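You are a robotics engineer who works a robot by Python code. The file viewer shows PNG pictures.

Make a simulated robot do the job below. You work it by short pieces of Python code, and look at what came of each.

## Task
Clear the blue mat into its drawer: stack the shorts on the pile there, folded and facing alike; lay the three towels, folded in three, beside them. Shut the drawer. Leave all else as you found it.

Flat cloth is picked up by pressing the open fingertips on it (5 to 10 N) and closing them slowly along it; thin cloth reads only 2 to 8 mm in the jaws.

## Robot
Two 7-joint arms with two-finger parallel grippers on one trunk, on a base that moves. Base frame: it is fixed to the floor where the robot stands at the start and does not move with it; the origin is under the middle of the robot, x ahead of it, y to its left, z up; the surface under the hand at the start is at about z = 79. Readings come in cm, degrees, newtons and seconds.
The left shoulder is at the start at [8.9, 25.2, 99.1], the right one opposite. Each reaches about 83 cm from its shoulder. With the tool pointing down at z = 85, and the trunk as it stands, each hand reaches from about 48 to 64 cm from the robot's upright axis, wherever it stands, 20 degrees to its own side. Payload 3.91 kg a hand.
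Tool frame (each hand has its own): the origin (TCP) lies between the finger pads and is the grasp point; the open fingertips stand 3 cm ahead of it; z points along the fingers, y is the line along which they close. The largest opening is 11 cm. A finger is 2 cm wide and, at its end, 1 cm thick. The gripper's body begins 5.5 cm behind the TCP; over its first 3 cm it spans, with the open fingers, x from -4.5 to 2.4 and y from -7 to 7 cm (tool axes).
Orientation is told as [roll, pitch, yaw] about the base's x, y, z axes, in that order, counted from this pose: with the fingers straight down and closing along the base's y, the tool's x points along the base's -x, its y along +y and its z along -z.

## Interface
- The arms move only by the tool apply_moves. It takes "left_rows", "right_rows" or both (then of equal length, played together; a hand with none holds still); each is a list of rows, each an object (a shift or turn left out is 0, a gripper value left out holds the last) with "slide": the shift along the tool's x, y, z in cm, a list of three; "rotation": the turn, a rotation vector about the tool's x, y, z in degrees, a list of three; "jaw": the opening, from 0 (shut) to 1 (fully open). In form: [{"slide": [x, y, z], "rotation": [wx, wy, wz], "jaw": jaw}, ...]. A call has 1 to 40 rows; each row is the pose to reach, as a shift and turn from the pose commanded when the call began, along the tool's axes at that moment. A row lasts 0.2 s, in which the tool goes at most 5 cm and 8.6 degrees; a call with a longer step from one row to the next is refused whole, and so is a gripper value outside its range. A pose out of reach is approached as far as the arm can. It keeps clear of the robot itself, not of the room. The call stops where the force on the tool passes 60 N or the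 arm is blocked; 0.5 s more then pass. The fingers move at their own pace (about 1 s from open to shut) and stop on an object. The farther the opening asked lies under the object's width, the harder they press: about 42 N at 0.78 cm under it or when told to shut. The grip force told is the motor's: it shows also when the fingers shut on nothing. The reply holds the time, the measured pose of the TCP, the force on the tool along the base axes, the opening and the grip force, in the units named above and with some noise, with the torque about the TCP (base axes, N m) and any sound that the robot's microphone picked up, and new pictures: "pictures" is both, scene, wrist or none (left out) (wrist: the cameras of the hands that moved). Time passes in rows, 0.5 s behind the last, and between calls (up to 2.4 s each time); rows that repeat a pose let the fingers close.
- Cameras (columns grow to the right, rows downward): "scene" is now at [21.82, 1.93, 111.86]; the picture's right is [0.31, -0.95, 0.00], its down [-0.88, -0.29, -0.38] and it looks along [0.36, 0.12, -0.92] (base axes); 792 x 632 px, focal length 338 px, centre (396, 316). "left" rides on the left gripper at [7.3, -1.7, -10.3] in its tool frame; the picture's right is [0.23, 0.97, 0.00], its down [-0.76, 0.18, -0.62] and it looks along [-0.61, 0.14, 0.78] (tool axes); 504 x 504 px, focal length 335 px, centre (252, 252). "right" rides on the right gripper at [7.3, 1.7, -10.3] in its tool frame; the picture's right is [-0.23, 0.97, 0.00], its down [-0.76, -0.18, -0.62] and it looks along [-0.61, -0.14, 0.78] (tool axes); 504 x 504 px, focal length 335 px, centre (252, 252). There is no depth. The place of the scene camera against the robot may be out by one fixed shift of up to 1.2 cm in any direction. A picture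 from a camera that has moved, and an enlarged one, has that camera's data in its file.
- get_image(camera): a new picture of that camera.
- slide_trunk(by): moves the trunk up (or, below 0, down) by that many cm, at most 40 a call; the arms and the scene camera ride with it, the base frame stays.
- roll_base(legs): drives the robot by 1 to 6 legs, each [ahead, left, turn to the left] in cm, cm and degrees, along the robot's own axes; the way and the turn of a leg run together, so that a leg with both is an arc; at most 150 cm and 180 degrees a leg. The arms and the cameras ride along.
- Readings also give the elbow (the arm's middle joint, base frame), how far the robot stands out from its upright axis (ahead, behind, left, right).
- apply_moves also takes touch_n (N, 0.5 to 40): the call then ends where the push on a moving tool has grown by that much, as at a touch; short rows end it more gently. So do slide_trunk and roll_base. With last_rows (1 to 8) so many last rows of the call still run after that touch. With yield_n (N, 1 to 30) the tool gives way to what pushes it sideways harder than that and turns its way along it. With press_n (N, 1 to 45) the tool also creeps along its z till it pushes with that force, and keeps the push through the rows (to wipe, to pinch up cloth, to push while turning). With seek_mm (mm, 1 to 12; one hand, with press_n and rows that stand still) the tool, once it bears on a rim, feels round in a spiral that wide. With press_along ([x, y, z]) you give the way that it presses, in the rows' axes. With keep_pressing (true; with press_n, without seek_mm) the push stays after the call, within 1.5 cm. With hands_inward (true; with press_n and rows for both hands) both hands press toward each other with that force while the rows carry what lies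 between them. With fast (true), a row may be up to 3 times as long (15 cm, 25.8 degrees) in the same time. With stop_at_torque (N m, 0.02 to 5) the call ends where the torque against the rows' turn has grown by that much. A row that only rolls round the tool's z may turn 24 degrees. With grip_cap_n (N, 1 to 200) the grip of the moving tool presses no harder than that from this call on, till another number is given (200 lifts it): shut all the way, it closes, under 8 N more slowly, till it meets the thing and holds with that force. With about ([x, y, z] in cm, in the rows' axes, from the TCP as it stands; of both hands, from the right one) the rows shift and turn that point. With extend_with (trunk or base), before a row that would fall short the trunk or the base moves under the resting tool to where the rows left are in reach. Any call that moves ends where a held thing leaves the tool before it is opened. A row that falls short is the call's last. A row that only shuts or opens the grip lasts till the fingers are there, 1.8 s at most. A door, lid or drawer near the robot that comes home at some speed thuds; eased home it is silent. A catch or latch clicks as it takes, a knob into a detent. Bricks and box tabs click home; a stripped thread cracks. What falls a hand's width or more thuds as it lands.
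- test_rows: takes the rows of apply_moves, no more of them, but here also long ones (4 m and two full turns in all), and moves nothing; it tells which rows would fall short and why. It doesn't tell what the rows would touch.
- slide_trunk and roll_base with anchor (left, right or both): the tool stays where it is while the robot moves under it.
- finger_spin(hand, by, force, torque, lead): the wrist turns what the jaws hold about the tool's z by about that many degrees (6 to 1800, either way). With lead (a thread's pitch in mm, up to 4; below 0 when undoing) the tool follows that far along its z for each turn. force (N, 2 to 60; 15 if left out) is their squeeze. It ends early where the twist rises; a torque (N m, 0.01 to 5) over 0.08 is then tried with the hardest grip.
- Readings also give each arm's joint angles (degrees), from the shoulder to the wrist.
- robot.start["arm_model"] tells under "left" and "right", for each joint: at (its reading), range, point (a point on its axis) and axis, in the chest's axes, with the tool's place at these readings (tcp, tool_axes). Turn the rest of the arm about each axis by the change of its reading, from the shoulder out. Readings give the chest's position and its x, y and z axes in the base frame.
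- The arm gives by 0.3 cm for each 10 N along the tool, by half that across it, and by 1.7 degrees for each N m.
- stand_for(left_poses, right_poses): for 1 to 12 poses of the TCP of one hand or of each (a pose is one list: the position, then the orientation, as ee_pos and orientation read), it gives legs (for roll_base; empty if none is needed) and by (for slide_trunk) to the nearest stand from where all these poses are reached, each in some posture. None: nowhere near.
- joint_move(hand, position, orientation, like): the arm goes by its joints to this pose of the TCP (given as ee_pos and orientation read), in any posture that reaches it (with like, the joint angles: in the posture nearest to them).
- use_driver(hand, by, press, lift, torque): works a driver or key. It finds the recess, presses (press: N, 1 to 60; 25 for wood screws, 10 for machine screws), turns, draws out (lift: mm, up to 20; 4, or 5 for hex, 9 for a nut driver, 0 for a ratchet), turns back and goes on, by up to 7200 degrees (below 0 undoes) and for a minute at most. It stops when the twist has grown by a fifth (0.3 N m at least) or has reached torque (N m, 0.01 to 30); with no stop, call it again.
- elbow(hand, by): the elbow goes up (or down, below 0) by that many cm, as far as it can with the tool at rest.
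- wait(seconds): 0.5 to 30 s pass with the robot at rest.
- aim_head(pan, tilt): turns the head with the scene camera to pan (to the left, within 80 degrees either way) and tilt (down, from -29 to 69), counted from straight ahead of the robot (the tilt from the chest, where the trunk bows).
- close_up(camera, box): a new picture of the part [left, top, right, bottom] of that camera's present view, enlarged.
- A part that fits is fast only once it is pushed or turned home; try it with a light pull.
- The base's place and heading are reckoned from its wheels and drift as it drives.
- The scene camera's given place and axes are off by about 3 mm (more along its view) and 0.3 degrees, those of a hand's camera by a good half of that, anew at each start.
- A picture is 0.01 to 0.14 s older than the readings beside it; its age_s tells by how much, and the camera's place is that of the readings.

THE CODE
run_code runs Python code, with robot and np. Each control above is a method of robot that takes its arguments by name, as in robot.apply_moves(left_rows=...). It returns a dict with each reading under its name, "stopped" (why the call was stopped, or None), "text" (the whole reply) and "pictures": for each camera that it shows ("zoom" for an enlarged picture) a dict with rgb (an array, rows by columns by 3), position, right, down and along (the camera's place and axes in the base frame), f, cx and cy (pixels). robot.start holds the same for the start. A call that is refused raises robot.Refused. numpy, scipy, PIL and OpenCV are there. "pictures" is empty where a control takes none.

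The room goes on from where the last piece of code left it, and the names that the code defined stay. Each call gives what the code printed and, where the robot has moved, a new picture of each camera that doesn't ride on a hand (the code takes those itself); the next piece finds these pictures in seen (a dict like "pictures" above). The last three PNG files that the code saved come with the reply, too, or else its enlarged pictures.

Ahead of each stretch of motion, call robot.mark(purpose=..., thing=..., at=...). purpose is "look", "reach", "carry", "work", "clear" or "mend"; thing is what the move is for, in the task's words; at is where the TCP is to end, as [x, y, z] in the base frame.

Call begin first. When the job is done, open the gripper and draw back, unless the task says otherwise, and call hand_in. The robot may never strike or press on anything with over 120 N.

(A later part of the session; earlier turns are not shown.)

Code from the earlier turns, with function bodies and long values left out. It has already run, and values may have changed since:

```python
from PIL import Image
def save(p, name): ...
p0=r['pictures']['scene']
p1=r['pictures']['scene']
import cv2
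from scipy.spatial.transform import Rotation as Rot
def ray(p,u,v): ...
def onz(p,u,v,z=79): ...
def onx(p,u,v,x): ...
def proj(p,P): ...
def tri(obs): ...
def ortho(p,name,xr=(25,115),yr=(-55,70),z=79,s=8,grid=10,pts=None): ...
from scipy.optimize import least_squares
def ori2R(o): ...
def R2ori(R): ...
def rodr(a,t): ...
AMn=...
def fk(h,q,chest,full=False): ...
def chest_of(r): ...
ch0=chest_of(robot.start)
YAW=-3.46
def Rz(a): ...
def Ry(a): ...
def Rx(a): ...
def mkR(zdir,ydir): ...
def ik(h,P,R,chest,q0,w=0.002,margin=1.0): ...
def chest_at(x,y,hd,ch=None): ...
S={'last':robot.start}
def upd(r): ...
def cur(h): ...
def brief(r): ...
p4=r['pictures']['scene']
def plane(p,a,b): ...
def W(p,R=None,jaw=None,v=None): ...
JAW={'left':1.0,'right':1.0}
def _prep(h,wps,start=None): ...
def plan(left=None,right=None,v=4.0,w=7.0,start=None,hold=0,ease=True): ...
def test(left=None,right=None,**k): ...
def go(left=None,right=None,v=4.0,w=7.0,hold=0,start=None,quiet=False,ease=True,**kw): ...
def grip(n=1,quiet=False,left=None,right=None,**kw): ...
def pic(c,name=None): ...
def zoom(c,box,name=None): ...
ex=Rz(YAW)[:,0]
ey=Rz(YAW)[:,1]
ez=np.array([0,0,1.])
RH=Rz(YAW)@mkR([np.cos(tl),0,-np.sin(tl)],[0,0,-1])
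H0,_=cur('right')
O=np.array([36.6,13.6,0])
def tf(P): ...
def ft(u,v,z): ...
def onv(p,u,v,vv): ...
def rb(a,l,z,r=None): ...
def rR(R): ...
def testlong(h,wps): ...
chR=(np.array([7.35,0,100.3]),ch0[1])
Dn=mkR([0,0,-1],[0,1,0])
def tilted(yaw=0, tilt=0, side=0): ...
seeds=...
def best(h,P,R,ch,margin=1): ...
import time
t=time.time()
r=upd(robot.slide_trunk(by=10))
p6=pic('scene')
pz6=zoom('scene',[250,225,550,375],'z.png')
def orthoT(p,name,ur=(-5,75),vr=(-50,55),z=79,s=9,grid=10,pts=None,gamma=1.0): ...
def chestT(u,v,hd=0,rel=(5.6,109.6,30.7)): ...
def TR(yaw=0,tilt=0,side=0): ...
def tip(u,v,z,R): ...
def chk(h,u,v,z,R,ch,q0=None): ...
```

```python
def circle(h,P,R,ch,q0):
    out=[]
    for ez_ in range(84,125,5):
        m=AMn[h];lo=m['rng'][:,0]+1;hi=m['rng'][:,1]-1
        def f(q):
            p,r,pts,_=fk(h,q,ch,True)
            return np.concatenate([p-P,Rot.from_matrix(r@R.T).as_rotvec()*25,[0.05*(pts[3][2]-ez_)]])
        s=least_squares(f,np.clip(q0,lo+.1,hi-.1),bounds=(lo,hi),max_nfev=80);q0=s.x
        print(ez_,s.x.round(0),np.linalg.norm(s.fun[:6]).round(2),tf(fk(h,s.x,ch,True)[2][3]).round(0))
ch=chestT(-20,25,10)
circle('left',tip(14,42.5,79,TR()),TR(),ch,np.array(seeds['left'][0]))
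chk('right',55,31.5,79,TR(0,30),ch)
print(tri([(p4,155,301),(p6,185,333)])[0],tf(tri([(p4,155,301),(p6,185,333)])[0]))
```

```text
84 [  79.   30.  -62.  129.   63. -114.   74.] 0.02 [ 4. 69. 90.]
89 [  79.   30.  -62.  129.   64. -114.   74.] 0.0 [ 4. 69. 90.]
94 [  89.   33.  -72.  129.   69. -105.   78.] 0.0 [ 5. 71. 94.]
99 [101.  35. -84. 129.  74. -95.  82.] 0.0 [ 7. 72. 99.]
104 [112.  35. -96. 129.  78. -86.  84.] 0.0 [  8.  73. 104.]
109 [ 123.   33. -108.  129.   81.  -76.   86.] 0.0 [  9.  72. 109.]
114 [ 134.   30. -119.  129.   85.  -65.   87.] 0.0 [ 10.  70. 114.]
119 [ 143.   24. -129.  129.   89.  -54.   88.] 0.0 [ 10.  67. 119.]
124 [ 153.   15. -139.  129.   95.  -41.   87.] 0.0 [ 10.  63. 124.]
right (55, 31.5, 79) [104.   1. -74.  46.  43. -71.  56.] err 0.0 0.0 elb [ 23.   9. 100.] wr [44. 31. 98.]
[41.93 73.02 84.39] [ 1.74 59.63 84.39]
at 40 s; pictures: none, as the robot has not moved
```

```python
def stand():
    x,y,hd=S['last']['robot x, y, heading'];t=tf([x,y,0]);return t[0],t[1],hd-YAW
def rel_pose(P,R,su,sv,shd):
    # the pose now that becomes (P,R) after driving to the stand
    x,y,hd=S['last']['robot x, y, heading'];M=Rz(hd-(YAW+shd))
    return np.array([x,y,0])+M@(P-ft(su,sv,0)),M@R
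def leg_to(su,sv,shd):
    x,y,hd=S['last']['robot x, y, heading'];d=Rz(-hd)@(ft(su,sv,0)-np.array([x,y,0]));th=np.radians(YAW+shd-hd)
    if abs(th)>1e-4:
        A=np.array([[np.sin(th),-(1-np.cos(th))],[1-np.cos(th),np.sin(th)]])/th;ab=np.linalg.solve(A,d[:2])
    else: ab=d[:2]
    return [float(ab[0]),float(ab[1]),float(np.degrees(th))]
def drive(su,sv,shd=0,**k):
    lg=leg_to(su,sv,shd);r=upd(robot.roll_base(legs=[lg],**k));brief(r);print('  stand',np.round(stand(),1));return r
def where():
    for h in ('left','right'):
        P,R=cur(h);print(h,'tip',tf(P+3*R[:,2]).round(2),'elbow',tf(S['last'][h+'_elbow']).round(0))
RB=TR();RA=TR(0,30)
st=(-20,25,10)
PL,RL=rel_pose(tip(14,42.3,91,RB),RB,*st);PR,RR=rel_pose(tip(53,31.5,88,RA),RA,*st)
print(leg_to(*st))
rows,_=plan(left=[W(PL,RL,0.55)],right=[W(PR,RR,0.55)]);t=robot.test_rows(**rows);print(t['text'])
if 'every row' in t['text']:
    r=go(left=[W(PL,RL,0.55)],right=[W(PR,RR,0.55)]);where()
```

```text
[60.75062015906288, 6.094983029725366, 10.14]
every row is in reach
t 44.2 stopped: None | base [-42.36, 32.12, -3.6] trunk [-35.0, 16.4] chest [-36.81, 32.2, 109.71]
  left [-5.24, 40.93, 94.09] [0.0, -0.3, -13.6] F [0.7, 0.3, -0.2] w 6.1 gf 0.0 q [119.7, 33.7, -80.1, 129.3, 95.1, -97.7, 85.8] elb [-3.3, 71.41, 108.71]
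  right [28.71, 21.7, 90.73] [0.3, -30.0, -13.9] F [-0.4, 0.5, -0.7] w 6.0 gf 0.0 q [91.6, -10.0, -24.4, 59.3, 0.1, -93.9, 34.8] elb [-6.52, 12.11, 95.21]
  >> left joints allow a turn about the tool's z of: [250.0, -90.0]
  >> right joints allow a turn about the tool's z of: [80.0, -230.0]
left tip [-43.4   24.75  91.09] elbow [-43.  55. 109.]
right tip [-6.89  7.35 88.13] elbow [-43.  -4.  95.]
at 44 s; pictures: scene
```

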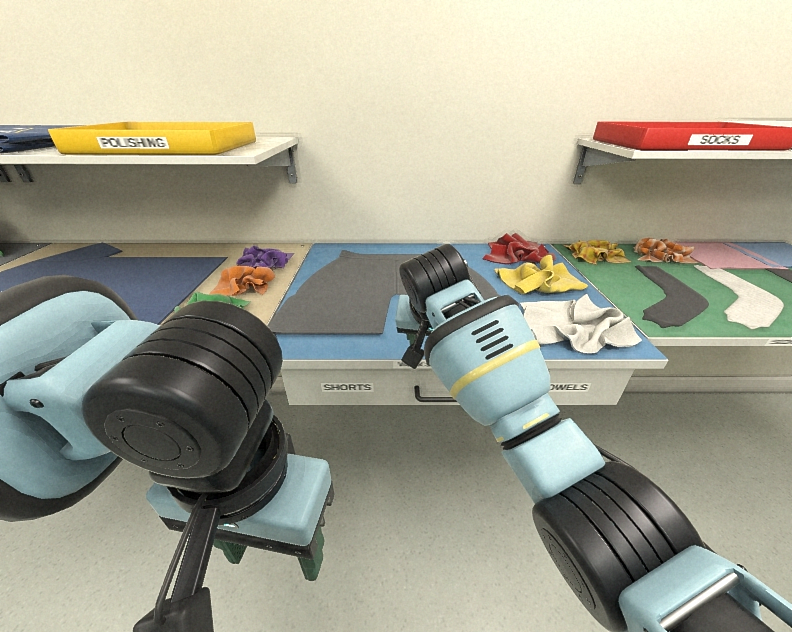

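```python
robot.mark(purpose='reach', thing='shorts', at=list(tip(14,42.3,79,RB)))
r=drive(*st);where()
r=upd(robot.aim_head(pan=0,tilt=55));ps=r['pictures']['scene']
pl=pic('left','l.png');pr=pic('right','r.png')
a=orthoT(pl,None,ur=(0,35),vr=(25,60),z=79.3,s=16,grid=5);b=orthoT(pr,None,ur=(38,73),vr=(15,50),z=79.3,s=16,grid=5)
Image.fromarray(np.hstack([a,b])).save('o.png')
```

```text
t 48.0 stopped: None | base [20.03, 40.13, 5.5] trunk [-35.1, 16.4] chest [25.44, 40.78, 109.7]
  left [55.16, 54.49, 94.07] [0.0, -0.3, -4.3] F [0.5, 0.5, -0.1] w 6.1 gf 0.1 q [119.7, 33.8, -80.1, 129.4, 95.1, -97.7, 85.8] elb [52.1, 84.9, 108.7]
  right [91.77, 40.98, 90.69] [0.2, -29.9, -4.5] F [-0.3, 0.4, -0.4] w 6.0 gf 0.1 q [91.7, -10.1, -24.4, 59.1, 0.1, -93.9, 34.8] elb [58.61, 25.9, 95.3]
  stand [-18.1  25.5   9. ]
left tip [16.07 41.94 91.07] elbow [ 11.  72. 109.]
right tip [54.91 30.64 88.09] elbow [21. 14. 95.]
at 49 s; pictures: scene, l.png, r.png, o.png
```

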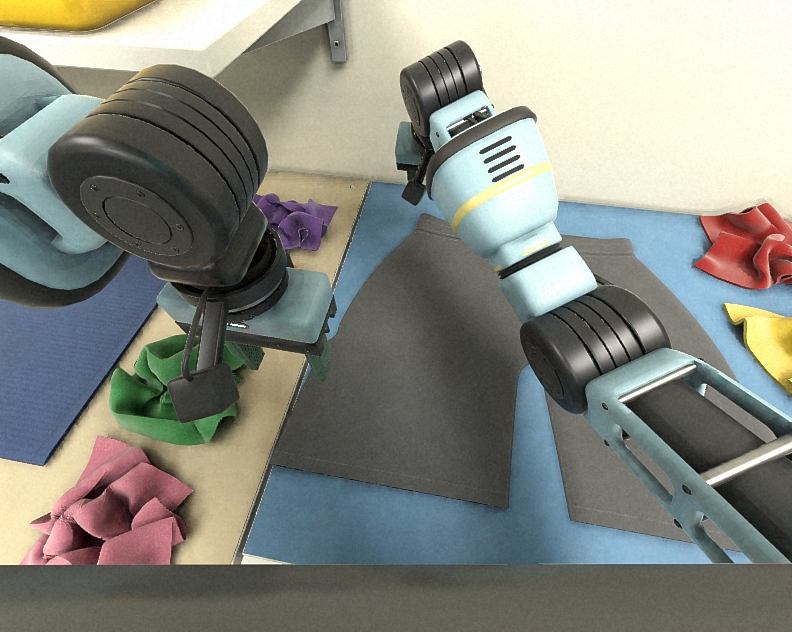

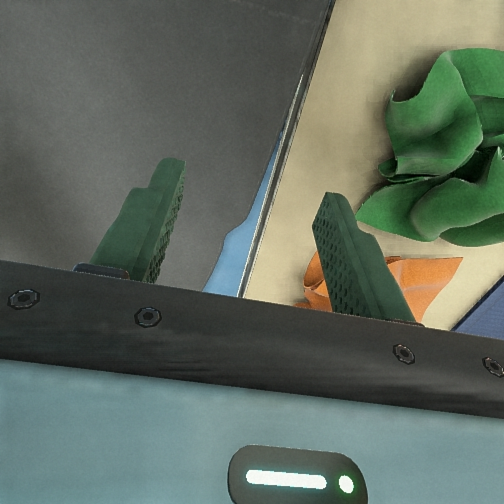

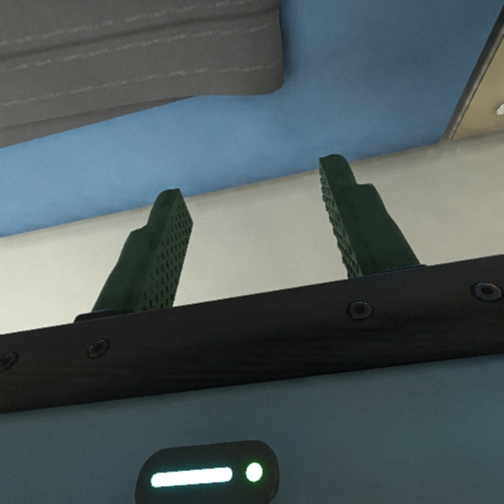

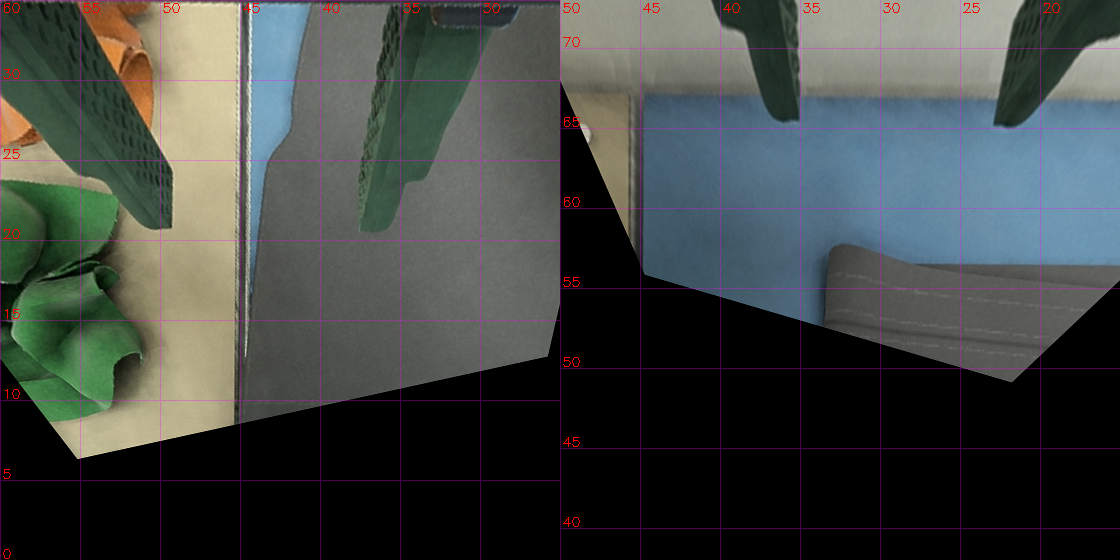

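```python
def bluemask(im):
    hsv=cv2.cvtColor(im,cv2.COLOR_RGB2HSV).astype(int)
    return (hsv[...,0]>=100)&(hsv[...,0]<=112)&(hsv[...,1]>70)&(hsv[...,2]>60)
EDG=dict(L=45.7,R=-45.35,F=0.0,B=68.7)
def edgepts(p,win=4.5):
    s=10;ur=(-8,78);vr=(-54,54)
    im=orthoT(p,None,ur,vr,79,s,0);m=bluemask(im);valid=im.sum(-1)>0
    out=[]
    def scan(line,ok,name,other,f):
        # line runs from inside to outside
        idx=np.where(line)[0]
        if len(idx)==0: return
        k=np.convolve(line.astype(int),np.ones(10,int),'valid');j=np.where(k>=10)[0]
        if len(j)==0: return
        j=j[0]
        while j<len(line) and line[j]: j+=1
        if j>=len(line)-3 or not ok[j:j+3].all(): return
        out.append((name,)+f(j,other))
    n=int(win*s)
    for u in np.arange(2,67,1.):
        r_=int((ur[1]-u)*s)
        c=int((vr[1]-EDG['L'])*s);scan(m[r_,c+n:c-n:-1],valid[r_,c+n:c-n:-1],'L',u,lambda j,o:(o,vr[1]-(c+n+1-j)/s))
        c=int((vr[1]-EDG['R'])*s);scan(m[r_,c-n:c+n],valid[r_,c-n:c+n],'R',u,lambda j,o:(o,vr[1]-(c-n+j)/s))
    for v in np.arange(-43,44,1.):
        c=int((vr[1]-v)*s)
        r_=int((ur[1]-EDG['F'])*s);scan(m[r_-n:r_+n,c],valid[r_-n:r_+n,c],'F',v,lambda j,o:(ur[1]-(r_-n+j)/s,o))
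        r_=int((ur[1]-EDG['B'])*s);scan(m[r_+n:r_-n:-1,c],valid[r_+n:r_-n:-1,c],'B',v,lambda j,o:(ur[1]-(r_+n+1-j)/s,o))
    return out
def register(ps_,apply=True,win=4.5):
    global O,ex,ey,YAW
    if not isinstance(ps_,list): ps_=[ps_]
    E=sum([edgepts(p,win) for p in ps_],[])
    A=[];b=[]
    for n,u,v in E:   # measured = true + d + th*(-v,u)
        if n in 'LR': A.append([0,1,u]);b.append(v-EDG[n])
        else: A.append([1,0,-v]);b.append(u-EDG[n])
    A=np.array(A,float);b=np.array(b);rs=np.random.RandomState(0);bb=None
    for _ in range(1500):
        i=rs.choice(len(b),3,replace=False)
        if abs(np.linalg.det(A[i]))<5: continue
        x=np.linalg.solve(A[i],b[i])
        if abs(x[2])>0.06: continue
        inl=abs(A@x-b)<0.3
        if bb is None or inl.sum()>bb.sum(): bb=inl
    x=np.linalg.lstsq(A[bb],b[bb],rcond=None)[0]
    print('register du %.2f dv %.2f dyaw %.2f'%(x[0],x[1],np.degrees(x[2])),{k:(sum(1 for e,i in zip(E,bb) if e[0]==k and i),sum(1 for e in E if e[0]==k)) for k in 'LRFB'})
    if apply:
        O=O+ex*x[0]+ey*x[1];YAW+=np.degrees(x[2]);ex=Rz(YAW)[:,0];ey=Rz(YAW)[:,1]
    return x
for p in (p6,p1,p0):
    register(p,False)
    E=edgepts(p);print({k:np.median([e[2] if k in 'LR' else e[1] for e in E if e[0]==k] or [0]).round(2) for k in 'LRFB'})
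register(ps,False)
orthoT(ps,'o.png',z=79.2,grid=5)
```

```text
register du 0.22 dv -0.17 dyaw 0.13 {'L': (38, 46), 'R': (0, 36), 'F': (83, 87), 'B': (6, 64)}
{'L': np.float64(45.6), 'R': np.float64(-44.7), 'F': np.float64(0.2), 'B': np.float64(68.1)}
register du -0.04 dv -0.06 dyaw 0.12 {'L': (23, 30), 'R': (28, 34), 'F': (55, 69), 'B': (55, 65)}
{'L': np.float64(45.7), 'R': np.float64(-45.3), 'F': np.float64(0.1), 'B': np.float64(68.6)}
register du 0.08 dv 0.11 dyaw -0.12 {'L': (5, 9), 'R': (36, 42), 'F': (64, 87), 'B': (0, 0)}
{'L': np.float64(45.8), 'R': np.float64(-45.3), 'F': np.float64(0.1), 'B': np.float64(0.0)}
register du -0.92 dv -0.45 dyaw -0.39 {'L': (18, 41), 'R': (0, 0), 'F': (0, 24), 'B': (32, 34)}
at 49 s; pictures: o.png
```

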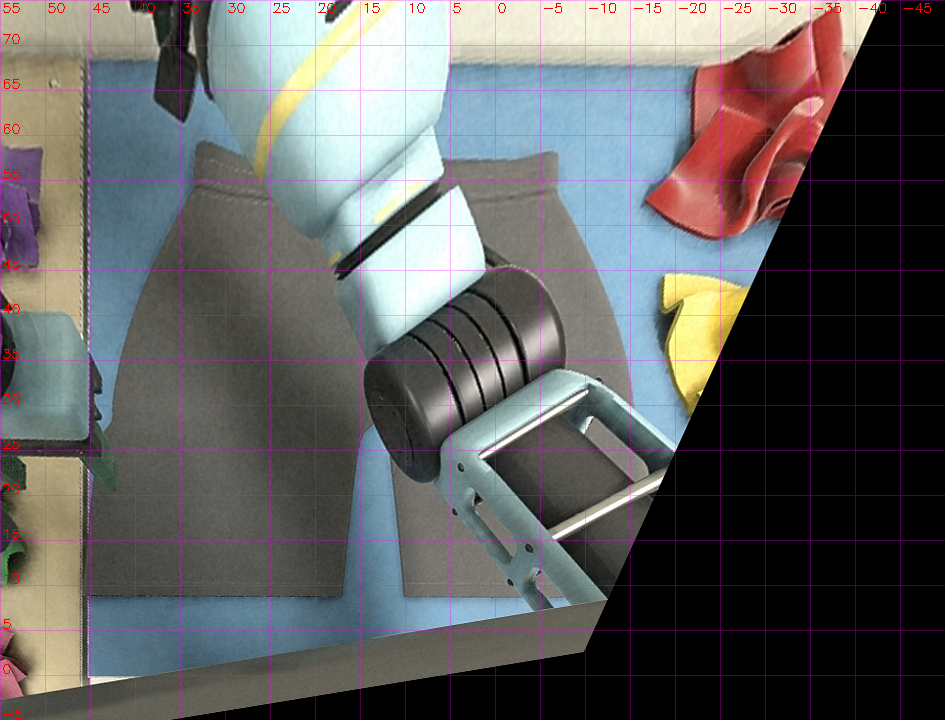

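```python
O=O+ex*(-1.3)+ey*(-1.05)   # bench frame as the hands see it
RB=TR();RA=TR(0,30)
B=(13.8,42.0);A=(55.0,30.7)
r=go(left=[W(tip(*B,80.6,RB),RB,0.55)],right=[W(tip(*A,81.8,RA),RA,0.55)],v=3,grip_cap_n=200);where()
r=upd(robot.apply_moves(left_rows=[{}]*8,right_rows=[{}]*8,press_n=7));brief(r);where()
pl=pic('left','l.png');pr=pic('right','r.png')
```

```text
t 51.2 stopped: None | base [20.05, 40.14, 5.5] trunk [-35.1, 16.4] chest [25.44, 40.79, 109.7]
  left [51.5, 53.73, 83.65] [0.0, -0.1, -3.3] F [0.4, 0.4, 0.0] w 6.1 gf 0.0 q [107.8, 33.3, -90.4, 135.0, 77.0, -92.4, 92.4] elb [51.6, 84.6, 102.1]
  right [90.48, 40.02, 84.41] [0.2, -29.9, -3.6] F [-0.5, 0.4, -0.5] w 6.0 gf 0.1 q [83.2, -7.9, -25.7, 64.0, -0.8, -89.9, 34.7] elb [56.62, 24.51, 90.8]
  >> left joints allow a turn about the tool's z of: [260.0, -80.0]
  >> right joints allow a turn about the tool's z of: [80.0, -240.0]
left tip [13.76 42.01 80.65] elbow [ 12.  73. 102.]
right tip [54.98 30.68 81.81] elbow [21. 13. 91.]
t 53.1 stopped: None | base [20.05, 40.14, 5.5] trunk [-35.1, 16.4] chest [25.35, 40.79, 109.7]
  left [51.51, 53.75, 82.04] [-0.2, -0.2, -3.2] F [1.0, 1.3, 6.5] w 6.1 gf 0.1 q [105.9, 33.5, -91.9, 134.2, 74.0, -91.2, 91.7] elb [51.29, 84.71, 101.09]
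  right [91.49, 39.97, 82.7] [0.2, -30.0, -3.6] F [-2.9, -0.4, 3.9] w 6.02 gf 0.5 q [83.9, -8.2, -25.5, 58.9, -0.9, -85.6, 34.7] elb [56.81, 24.68, 91.19]
  >> left joints allow a turn about the tool's z of: [270.0, -90.0]
  >> right joints allow a turn about the tool's z of: [90.0, -240.0]
left tip [13.77 42.02 79.04] elbow [ 12.  73. 101.]
right tip [56.   30.69 80.1 ] elbow [21. 13. 91.]
at 53 s; pictures: scene, l.png, r.png
```

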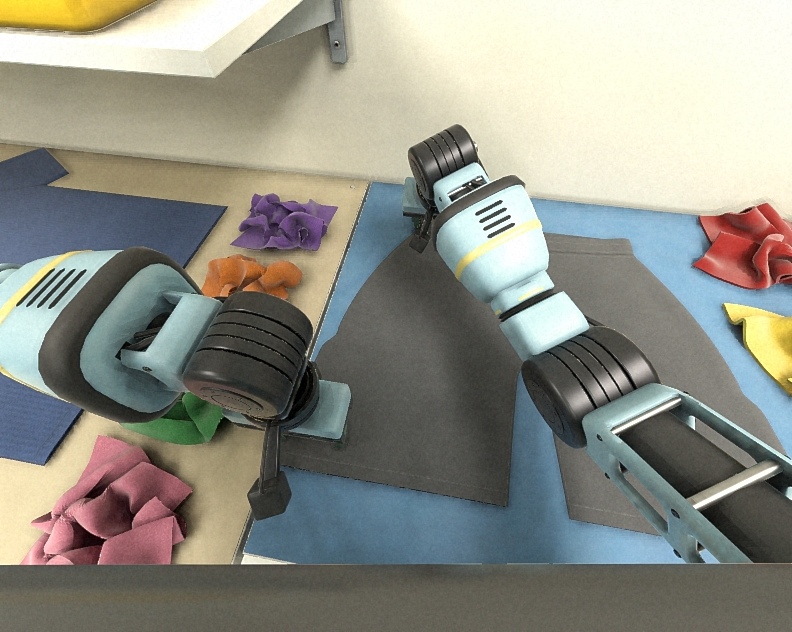

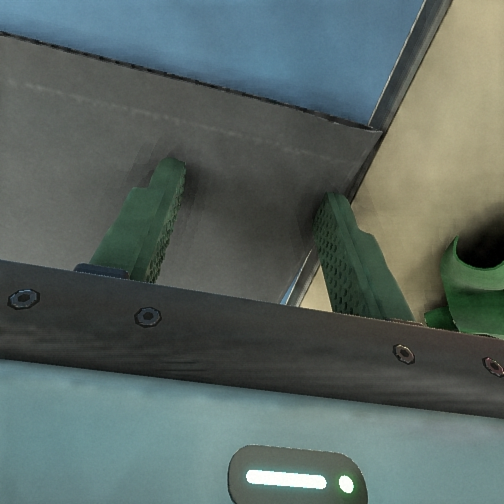

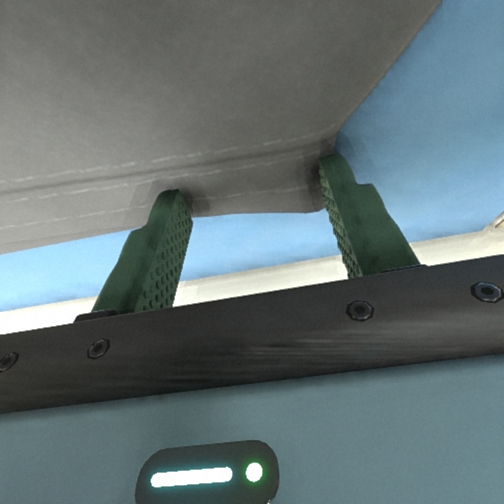

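```python
def pinch(hands,press=8,n=12,pre=2,**kw):
    rows={}
    for h in hands:
        j0=JAW[h];rows[h+'_rows']=[dict(jaw=j0)]*pre+[dict(jaw=float(j)) for j in np.linspace(j0,0,n+1)[1:]]+[dict(jaw=0.0)]*2
    r=upd(robot.apply_moves(**rows,press_n=press,**kw))
    for h in hands: JAW[h]=0.0
    brief(r);where();return r
r=pinch(['left','right'])
pl=pic('left','l.png');pr=pic('right','r.png')
```

```text
t 61.7 stopped: None | base [20.05, 40.14, 5.5] trunk [-35.1, 16.4] chest [25.34, 40.76, 109.69]
  left [51.57, 53.63, 82.04] [-0.2, -0.2, -3.2] F [2.1, -1.2, 6.3] w 0.86 gf 37.2 q [105.7, 33.3, -91.6, 134.0, 73.9, -91.5, 91.6] elb [51.31, 84.59, 100.99]
  right [91.57, 39.97, 82.71] [0.1, -30.4, -3.7] F [-4.1, 0.1, 8.5] w 0.55 gf 31.8 q [83.9, -8.3, -25.5, 58.7, -1.3, -85.2, 34.9] elb [56.81, 24.79, 91.21]
  >> left joints allow a turn about the tool's z of: [270.0, -90.0]
  >> right joints allow a turn about the tool's z of: [90.0, -240.0]
left tip [13.84 41.9  79.04] elbow [ 12.  73. 101.]
right tip [56.1  30.69 80.12] elbow [21. 13. 91.]
at 62 s; pictures: scene, l.png, r.png
```

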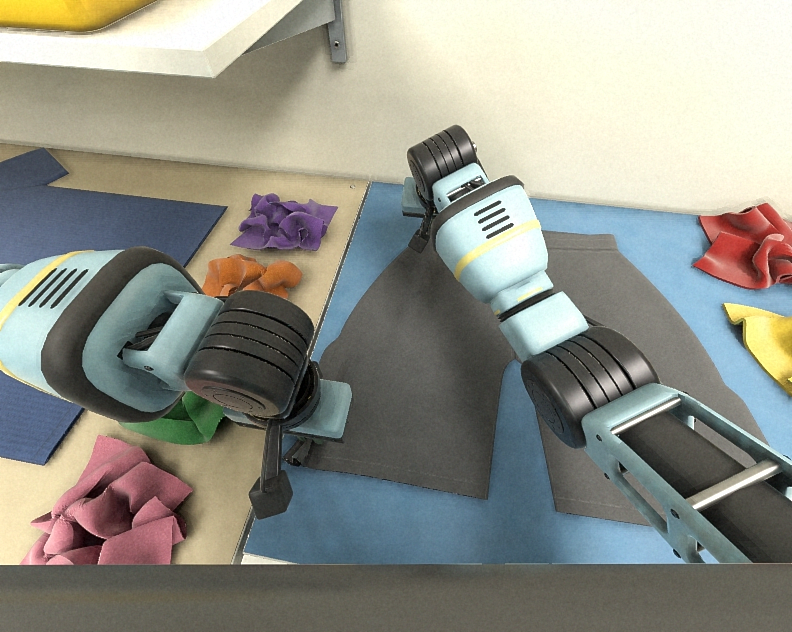

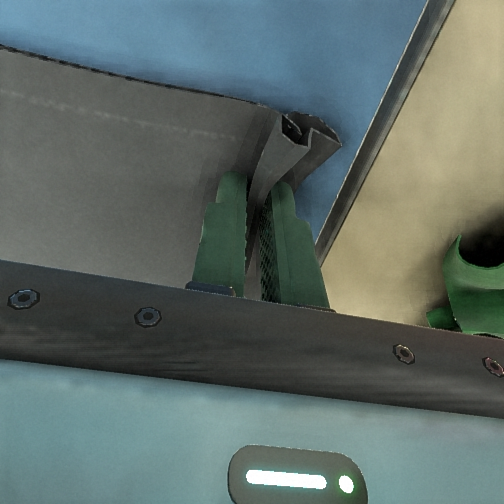

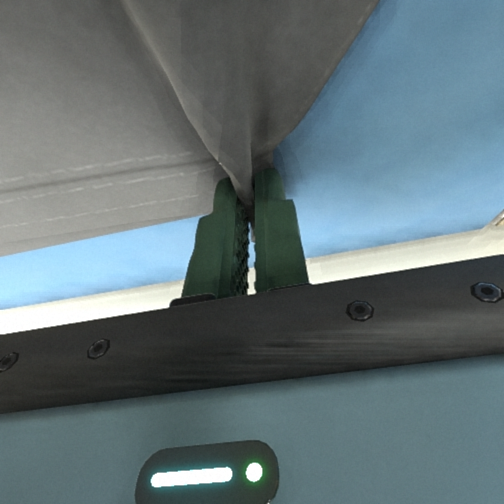

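```python
SH=np.array([-0.6,-0.45,0.0])  # scene camera shift, in the robot's axes
def fix(p):
    p=dict(p);p['position']=np.array(p['position'])+Rz(S['last']['robot x, y, heading'][2])@SH;return p
def scene(name=None): return fix(pic('scene',name))
def szoom(box,name=None): return fix(zoom('scene',box,name))
ps=scene();register(ps,False)
orthoT(ps,'o.png',z=79.3,ur=(0,70),vr=(-25,55),s=11,grid=5)
for q in ((488,498),(556,512),(515,360),(613,235)): print(tf(onz(ps,*q,79.3)))
```

```text
register du -0.10 dv 0.27 dyaw -0.61 {'L': (37, 50), 'R': (0, 0), 'F': (3, 21), 'B': (33, 38)}
[10.1  19.76 79.3 ]
[ 9.93 12.12 79.3 ]
[28.9 16.  79.3]
[59.38 -3.6  79.3 ]
at 62 s; pictures: o.png
```

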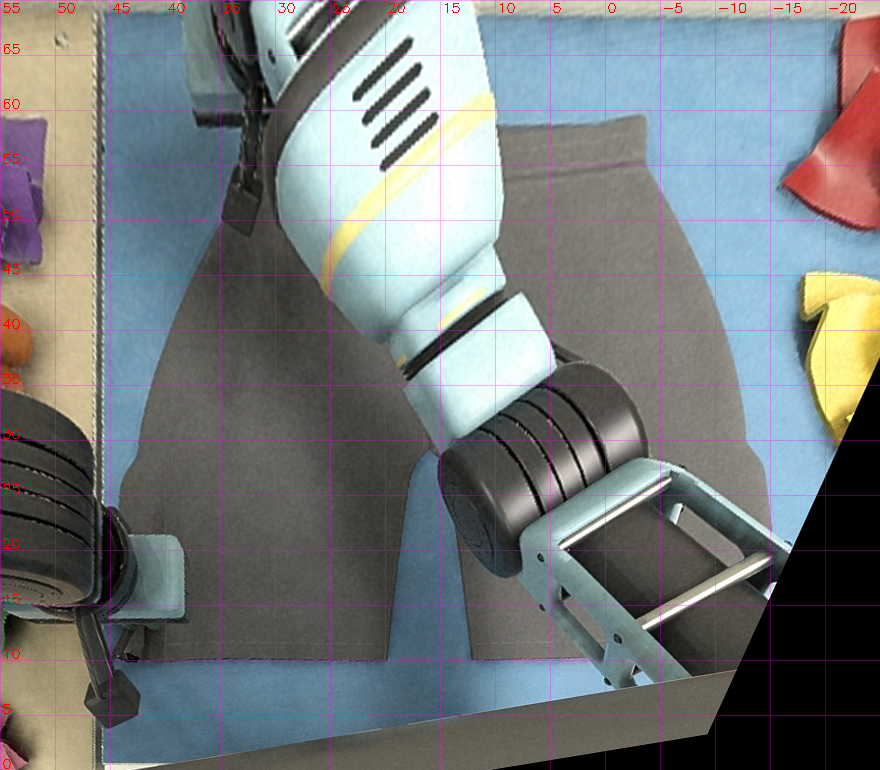

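```python
su,sv,shd=stand();print(su,sv,shd)
ch=chestT(su,sv-27,shd)
qR=S['last']['right_joint angles'];qL=S['last']['left_joint angles']
chk('right',55.6,19.5,90.5,TR(0,30,15),ch,qR)
chk('left',14.3,-8.3,80.3,TR(0,0,15),ch,qL);chk('right',56,4.1,81,TR(0,30,25),ch,qR)
RA2=TR(0,30,15)
Lw=[W(tip(14.2,40.5,86,RB),RB),W(tip(15,32.5,96,RB),RB)]
Rw=[W(tip(56,29.3,84.5,RA),RA),W(tip(55.6,19.5,90.8,RA2),RA2)]
rows,_=plan(Lw,Rw,v=1.8);t=robot.test_rows(**rows);print(t['text'])
if 'every row' in t['text']:
    robot.mark(purpose='work', thing='shorts', at=list(tip(14.3,-8.3,80.3,RB)))
    r=go(Lw,Rw,v=1.8);where()
```

```text
-16.82156623770889 26.542801672086362 8.96
right (55.6, 19.5, 90.5) [108. -22. -32.  29.  15. -72.  49.] err 0.0 0.0 elb [ 22.  -6. 104.] wr [ 45.  15. 109.]
left (14.3, -8.3, 80.3) [ 108.  -19.  -93.   92.   81. -106.  103.] err 0.0 0.0 elb [ 18.  17. 101.] wr [ 14. -14. 102.]
right (56, 4.1, 81) [ 76.  -6. -14.  71.  13. -79.  33.] err 0.0 0.0 elb [ 19. -16.  87.] wr [45. -4. 98.]
every row is in reach
t 64.8 stopped: None | base [20.05, 40.14, 5.5] trunk [-35.1, 16.4] chest [25.45, 40.8, 109.65]
  left [52.21, 44.22, 98.65] [0.1, 0.3, -3.7] F [1.1, 0.1, -0.3] w 0.84 gf 34.8 q [127.0, 13.7, -78.3, 121.9, 102.5, -97.9, 100.2] elb [56.69, 74.29, 112.9]
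  right [90.65, 28.05, 92.78] [17.2, -28.5, -11.7] F [-0.8, 0.4, -0.9] w 0.53 gf 30.1 q [81.8, 2.8, -9.0, 82.8, 14.0, -100.0, 25.8] elb [57.4, 17.49, 89.99]
  >> left joints allow a turn about the tool's z of: [270.0, -90.0]
  >> right joints allow a turn about the tool's z of: [110.0, -230.0]
left tip [15.02 32.56 95.65] elbow [ 18.  63. 113.]
right tip [55.86 19.42 90.26] elbow [22.  6. 90.]
at 65 s; pictures: scene
```

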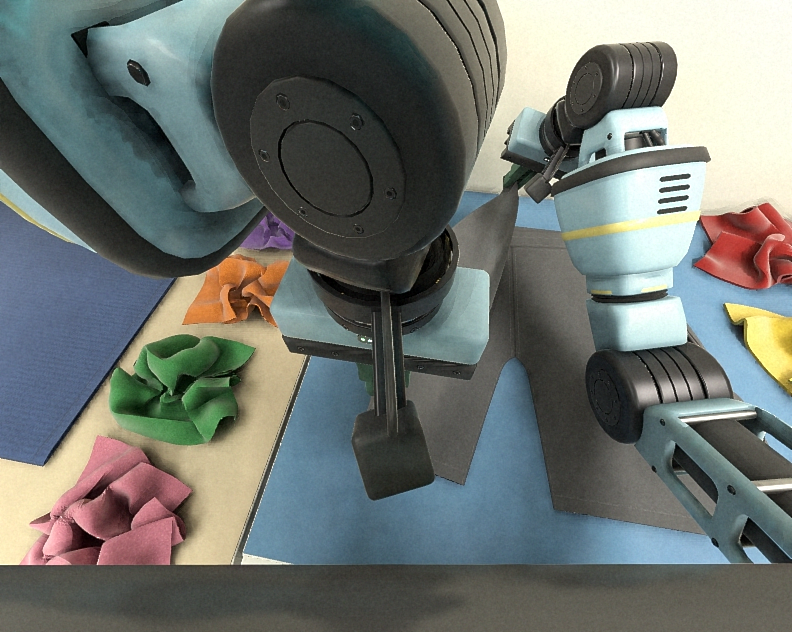

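```python
r=drive(su,sv-25,shd,anchor='right');where()
```

```text
t 70.1 stopped: None | base [19.03, 19.32, 6.0] trunk [-35.0, 16.4] chest [24.61, 19.81, 109.64]
  left [51.31, 23.31, 98.66] [0.1, 0.3, -3.6] F [0.7, 0.3, -0.7] w 0.84 gf 35.2 q [127.0, 13.7, -78.3, 121.9, 102.6, -97.9, 100.3] elb [55.79, 53.41, 112.92]
  right [90.89, 27.58, 92.75] [17.0, -28.4, -11.6] F [-1.2, 0.2, -1.4] w 0.53 gf 30.3 q [94.3, -16.9, -18.1, 53.4, 3.4, -85.4, 39.4] elb [57.21, 8.5, 97.2]
  >> cut short: leg 1
  stand [-16.6   5.7   9.5]
left tip [15.38 11.64 95.66] elbow [ 18.  42. 113.]
right tip [56.12 18.96 90.23] elbow [22. -3. 97.]
at 70 s; pictures: scene
```

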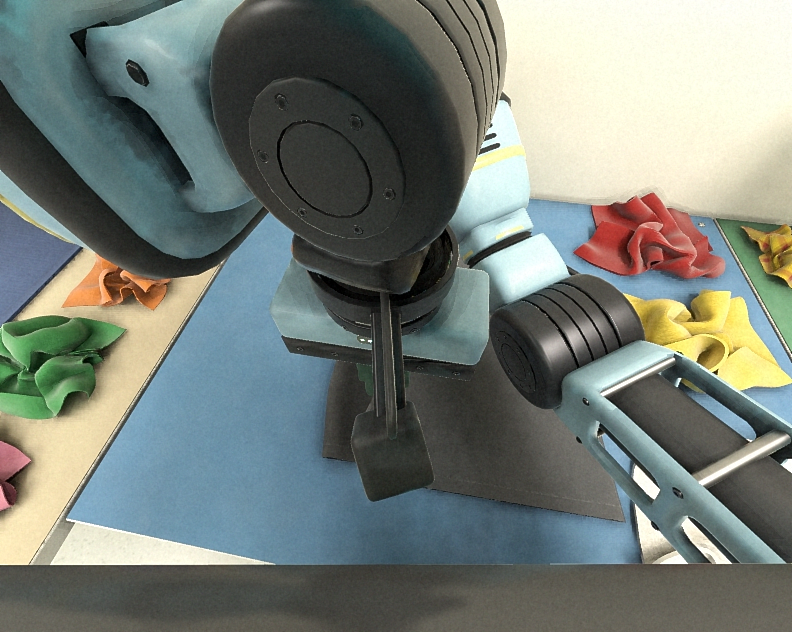

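```python
r=drive(-17,-2.5,9.5);where()
RB3=TR(0,0,12);RA3=TR(0,30,25)
Lw=[W(tip(14.6,-4.5,89,RB3),RB3),W(tip(14.3,-8.3,80.8,RB3),RB3)]
Rw=[W(tip(56,6.3,86,RA3),RA3),W(tip(56.2,4.1,81.6,RA3),RA3)]
rows,_=plan(Lw,Rw,v=1.6);t=robot.test_rows(**rows);print(t['text'])
ch=chest_of(S['last'])
circle('right',Rw[-1]['p'],RA3,ch,np.array(S['last']['right_joint angles']))
```

```text
t 72.3 stopped: None | base [18.04, 10.82, 6.1] trunk [-35.0, 16.4] chest [23.63, 11.81, 109.65]
  left [50.35, 15.36, 98.66] [0.1, 0.3, -3.4] F [0.7, 0.5, -0.4] w 0.84 gf 35.1 q [127.0, 13.7, -78.3, 121.9, 102.6, -97.9, 100.3] elb [54.8, 45.53, 112.91]
  right [89.95, 19.69, 92.77] [17.0, -28.5, -11.4] F [-1.1, 0.1, -0.9] w 0.53 gf 30.3 q [94.3, -16.9, -18.1, 53.4, 3.4, -85.4, 39.4] elb [56.29, 0.47, 97.12]
  stand [-17.1  -2.8   9.6]
left tip [14.9   3.64 95.66] elbow [ 18.  34. 113.]
right tip [55.66 11.03 90.25] elbow [ 22. -11.  97.]
left hand would fall short: row 10, 11, 12, 13, 14 (row 10: the arm would meet the other arm; short by 1.0 cm and 0.0 degrees; the last pose is in reach with the trunk moved by 10.0 cm; with extend_with the robot looks for a place from which the rows are in reach)
84 [ 77. -10. -10.  68.   8. -78.  31.] 0.01 [ 19. -16.  88.]
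89 [ 80.  -1. -24.  68.  20. -76.  42.] 0.0 [ 21. -20.  89.]
94 [ 91.  13. -54.  68.  42. -66.  59.] 0.0 [ 24. -26.  94.]
99 [102.  18. -75.  68.  55. -56.  69.] 0.0 [ 26. -28.  99.]
104 [113.  19. -94.  68.  66. -47.  76.] 0.0 [ 27. -29. 104.]
109 [ 124.   16. -114.   68.   78.  -36.   81.] 0.0 [ 28. -27. 109.]
114 [ 134.    9. -135.   68.   94.  -23.   83.] 0.0 [ 27. -24. 114.]
119 [ 138.    4. -146.   68.  108.  -16.   79.] 0.01 [ 27. -22. 116.]
124 [ 138.    4. -146.   68.  108.  -16.   79.] 0.02 [ 27. -22. 116.]
at 72 s; pictures: scene
```

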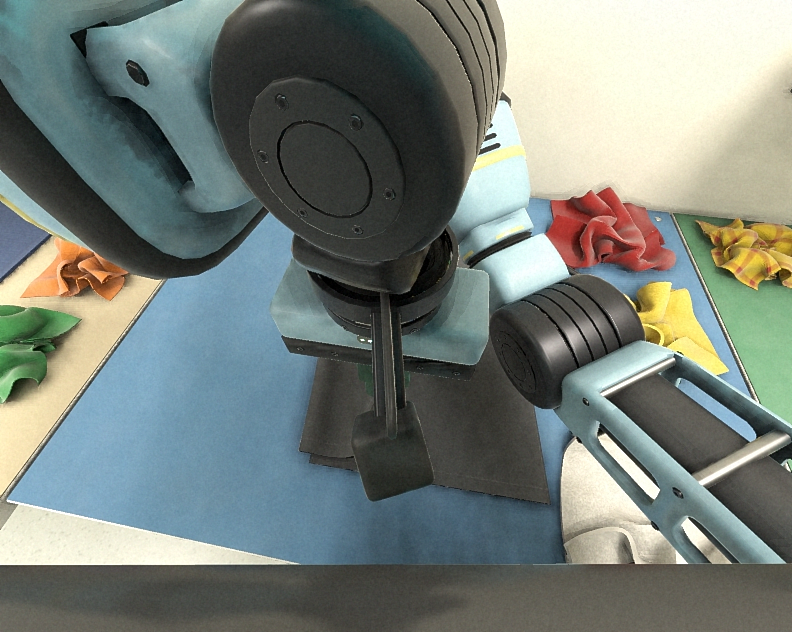

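```python
r=upd(robot.elbow(hand='right',by=8));brief(r);where()
rows,_=plan(Lw,Rw,v=1.6);t=robot.test_rows(**rows);print(t['text'])
pl=pic('left','l.png');pr=pic('right','r.png')
```

```text
t 74.3 stopped: None | base [18.03, 10.8, 6.1] trunk [-35.0, 16.4] chest [23.62, 11.76, 109.64]
  left [50.35, 15.31, 98.66] [0.1, 0.3, -3.4] F [0.8, 0.7, -0.5] w 0.84 gf 35.3 q [127.1, 13.7, -78.3, 121.9, 102.6, -97.9, 100.3] elb [54.8, 45.4, 112.89]
  right [89.94, 19.67, 92.77] [16.8, -28.5, -11.5] F [-0.8, 0.5, -1.1] w 0.53 gf 30.8 q [113.2, 1.4, -73.5, 53.3, 55.0, -71.5, 64.7] elb [60.79, -7.61, 105.1]
left tip [14.91  3.59 95.66] elbow [ 18.  34. 113.]
right tip [55.65 10.99 90.25] elbow [ 27. -19. 105.]
every row is in reach
at 75 s; pictures: scene, l.png, r.png
```

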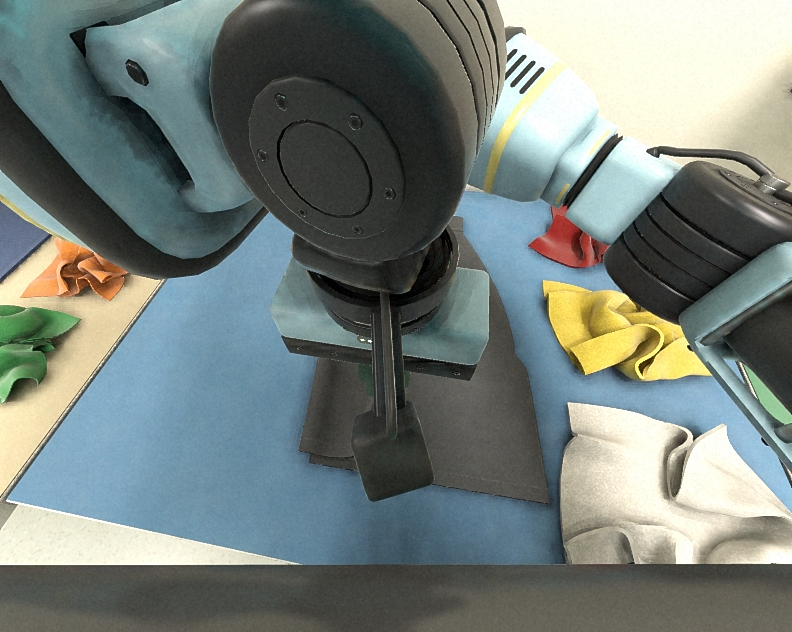

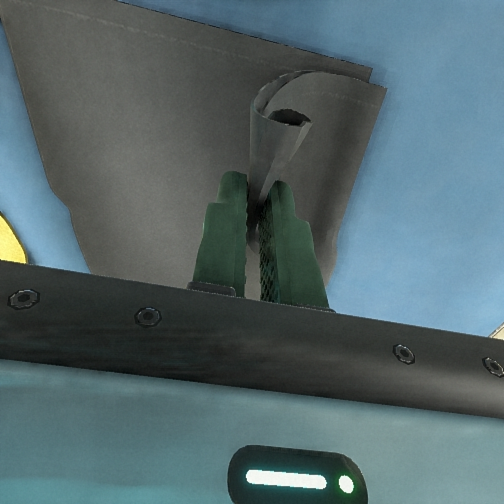

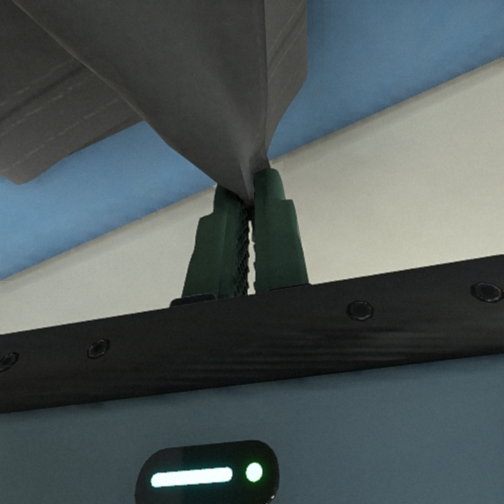

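```python
ps=scene();register(ps,False)
print('scene hem corner',tf(onz(ps,548,502,79.3)),'inner',tf(onz(ps,309,462,79.3)),'upper inner',tf(onz(ps,299,452,79.6)))
print('hand inner',tf(onz(pl,372,68,79.3)),tf(onz(pl,386,89,79.6)),'edge',tf(onz(pl,3,20,79.3)),'waist corner',tf(onz(pr,0,165,79.8)),tf(onz(pr,17,184,79.8)))
```

```text
register du 0.38 dv 0.38 dyaw -0.64 {'L': (30, 35), 'R': (0, 12), 'F': (19, 46), 'B': (5, 19)}
scene hem corner [ 10.91 -16.01  79.3 ] inner [10.48 12.48 79.3 ] upper inner [11.34 13.98 79.6 ]
hand inner [10.35 12.26 79.3 ] [11.46 13.93 79.6 ] edge [ 13.59 -15.28  79.3 ] waist corner [56.85 -2.36 79.8 ] [58.65 -2.86 79.8 ]
at 75 s; pictures: none, as the robot has not moved
```

```python
Lw=[W(tip(14.5,-4.8,89,RB3),RB3),W(tip(14.2,-8.4,80.8,RB3),RB3)]
Rw=[W(tip(56,6.3,86,RA3),RA3),W(tip(56.3,4.0,81.7,RA3),RA3)]
r=go(Lw,Rw,v=1.6);where()
pl=pic('left','l.png');pr=pic('right','r.png')
```

```text
t 78.0 stopped: None | base [18.04, 10.8, 6.1] trunk [-35.0, 16.4] chest [23.62, 11.76, 109.72]
  left [48.87, 2.83, 83.72] [11.9, -0.1, -3.3] F [2.3, 1.3, -0.1] w 0.82 gf 34.8 q [116.8, -15.0, -98.3, 98.1, 88.1, -94.9, 104.3] elb [55.0, 28.8, 106.18]
  right [90.07, 12.18, 84.05] [28.7, -26.9, -17.0] F [-1.8, -0.1, -0.7] w 0.53 gf 30.0 q [100.5, 17.7, -72.1, 68.4, 53.4, -57.1, 67.0] elb [59.49, -17.19, 98.29]
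  >> left joints allow a turn about the tool's z of: [90.0, -70.0]
  >> right joints allow a turn about the tool's z of: [120.0, -250.0]
left tip [14.2  -8.34 80.78] elbow [ 19.  17. 106.]
right tip [56.25  3.98 81.7 ] elbow [ 26. -28.  98.]
at 78 s; pictures: scene, l.png, r.png
```

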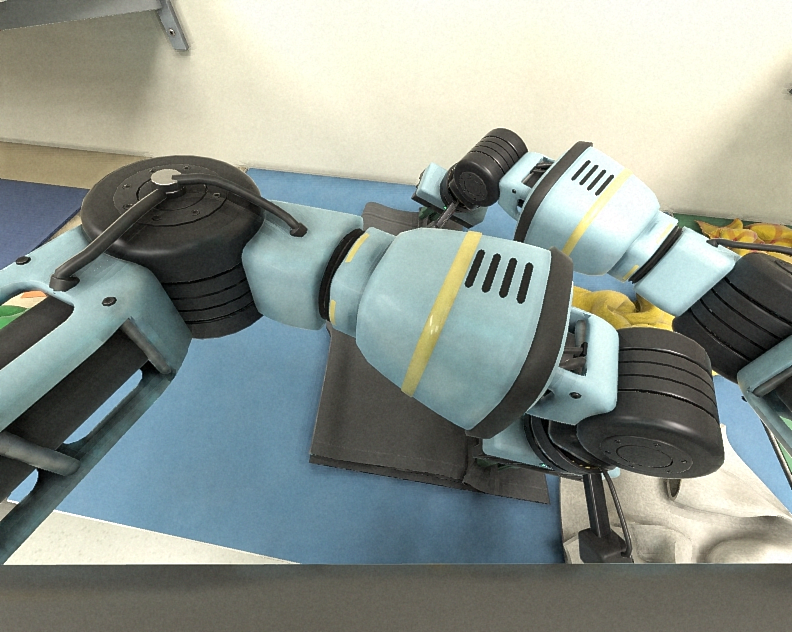

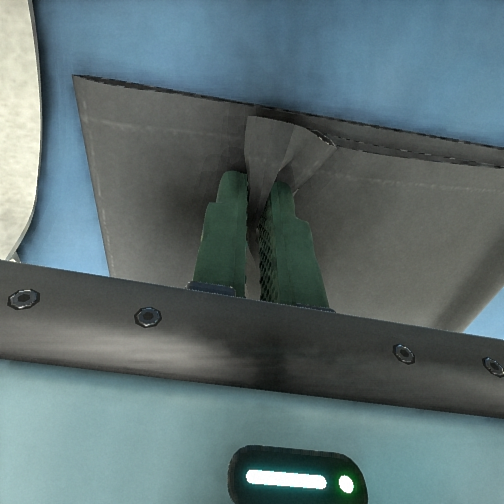

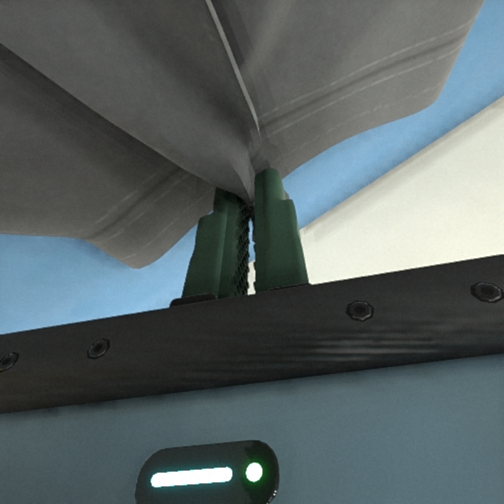

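```python
robot.mark(purpose='clear', thing='shorts', at=list(tip(14.2,-13,86,RB3)))
Lw=[W(tip(14.2,-10.2,81.2,RB3),RB3,0.4)]
Rw=[W(tip(56.3,2.2,82.2,RA3),RA3,0.4)]
r=go(Lw,Rw,v=0.5);where()
pl=pic('left','l.png');pr=pic('right','r.png')
```

```text
t 80.2 stopped: None | base [18.04, 10.81, 6.1] trunk [-35.0, 16.4] chest [23.63, 11.77, 109.68]
  left [48.83, 1.15, 84.14] [12.1, 0.2, -3.4] F [0.3, 0.7, -0.1] w 4.39 gf 0.0 q [104.3, -17.2, -89.4, 94.4, 77.4, -108.4, 101.7] elb [53.49, 27.51, 100.01]
  right [90.04, 10.52, 84.55] [28.1, -27.1, -17.2] F [-0.4, 0.3, -0.7] w 4.37 gf 0.1 q [100.7, 20.1, -71.7, 70.8, 53.7, -58.3, 67.1] elb [59.28, -18.59, 98.48]
  >> left joints allow a turn about the tool's z of: [0.0, -70.0]
  >> right joints allow a turn about the tool's z of: [120.0, -250.0]
left tip [ 14.25 -10.01  81.21] elbow [ 17.  16. 100.]
right tip [56.34  2.29 82.19] elbow [ 26. -30.  98.]
at 80 s; pictures: scene, l.png, r.png
```

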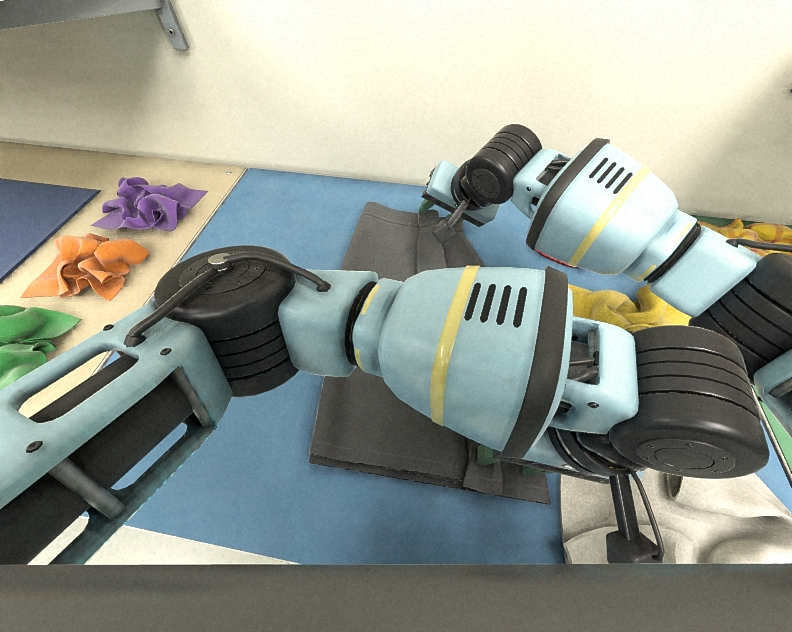

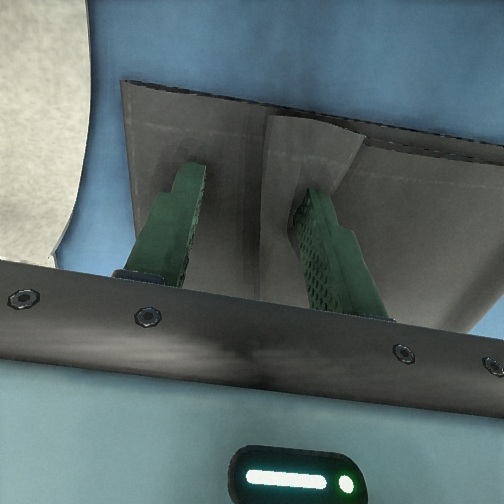

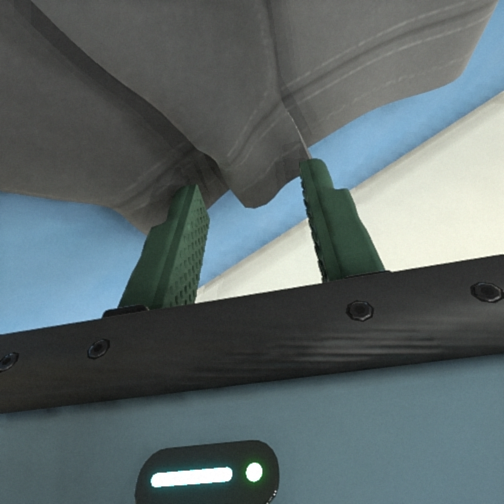

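```python
RB4=TR(0,0,0)
Lw=[W(tip(14.2,-14.5,81.6,RB4),RB4,0.4,v=1.0),W(tip(14.8,-16,87,RB4),RB4,0.4)]
Rw=[W(tip(56.3,-3,82.6,RA3),RA3,0.4,v=1.0),W(tip(55.5,-7,88,RA3),RA3,0.4)]
rows,_=plan(Lw,Rw,v=2);t=robot.test_rows(**rows);print(t['text'])
if 'every row' in t['text']:
    r=go(Lw,Rw,v=2);where()
    pl=pic('left','l.png');pr=pic('right','r.png')
```

```text
left hand would fall short: row 2, 3, 4, 5, 7, 8, 9, 10 (row 2: the arm would meet the robot's body; short by 0.8 cm and 2.0 degrees; no clear posture reaches the last pose from here; it does with the base -7.1 cm ahead and -7.1 to the left; it does with the tool turned by [-15.0, 1.0, 0.0] degrees about the base axes; with extend_with the robot looks for a place from which the rows are in reach)
at 80 s; pictures: scene
```

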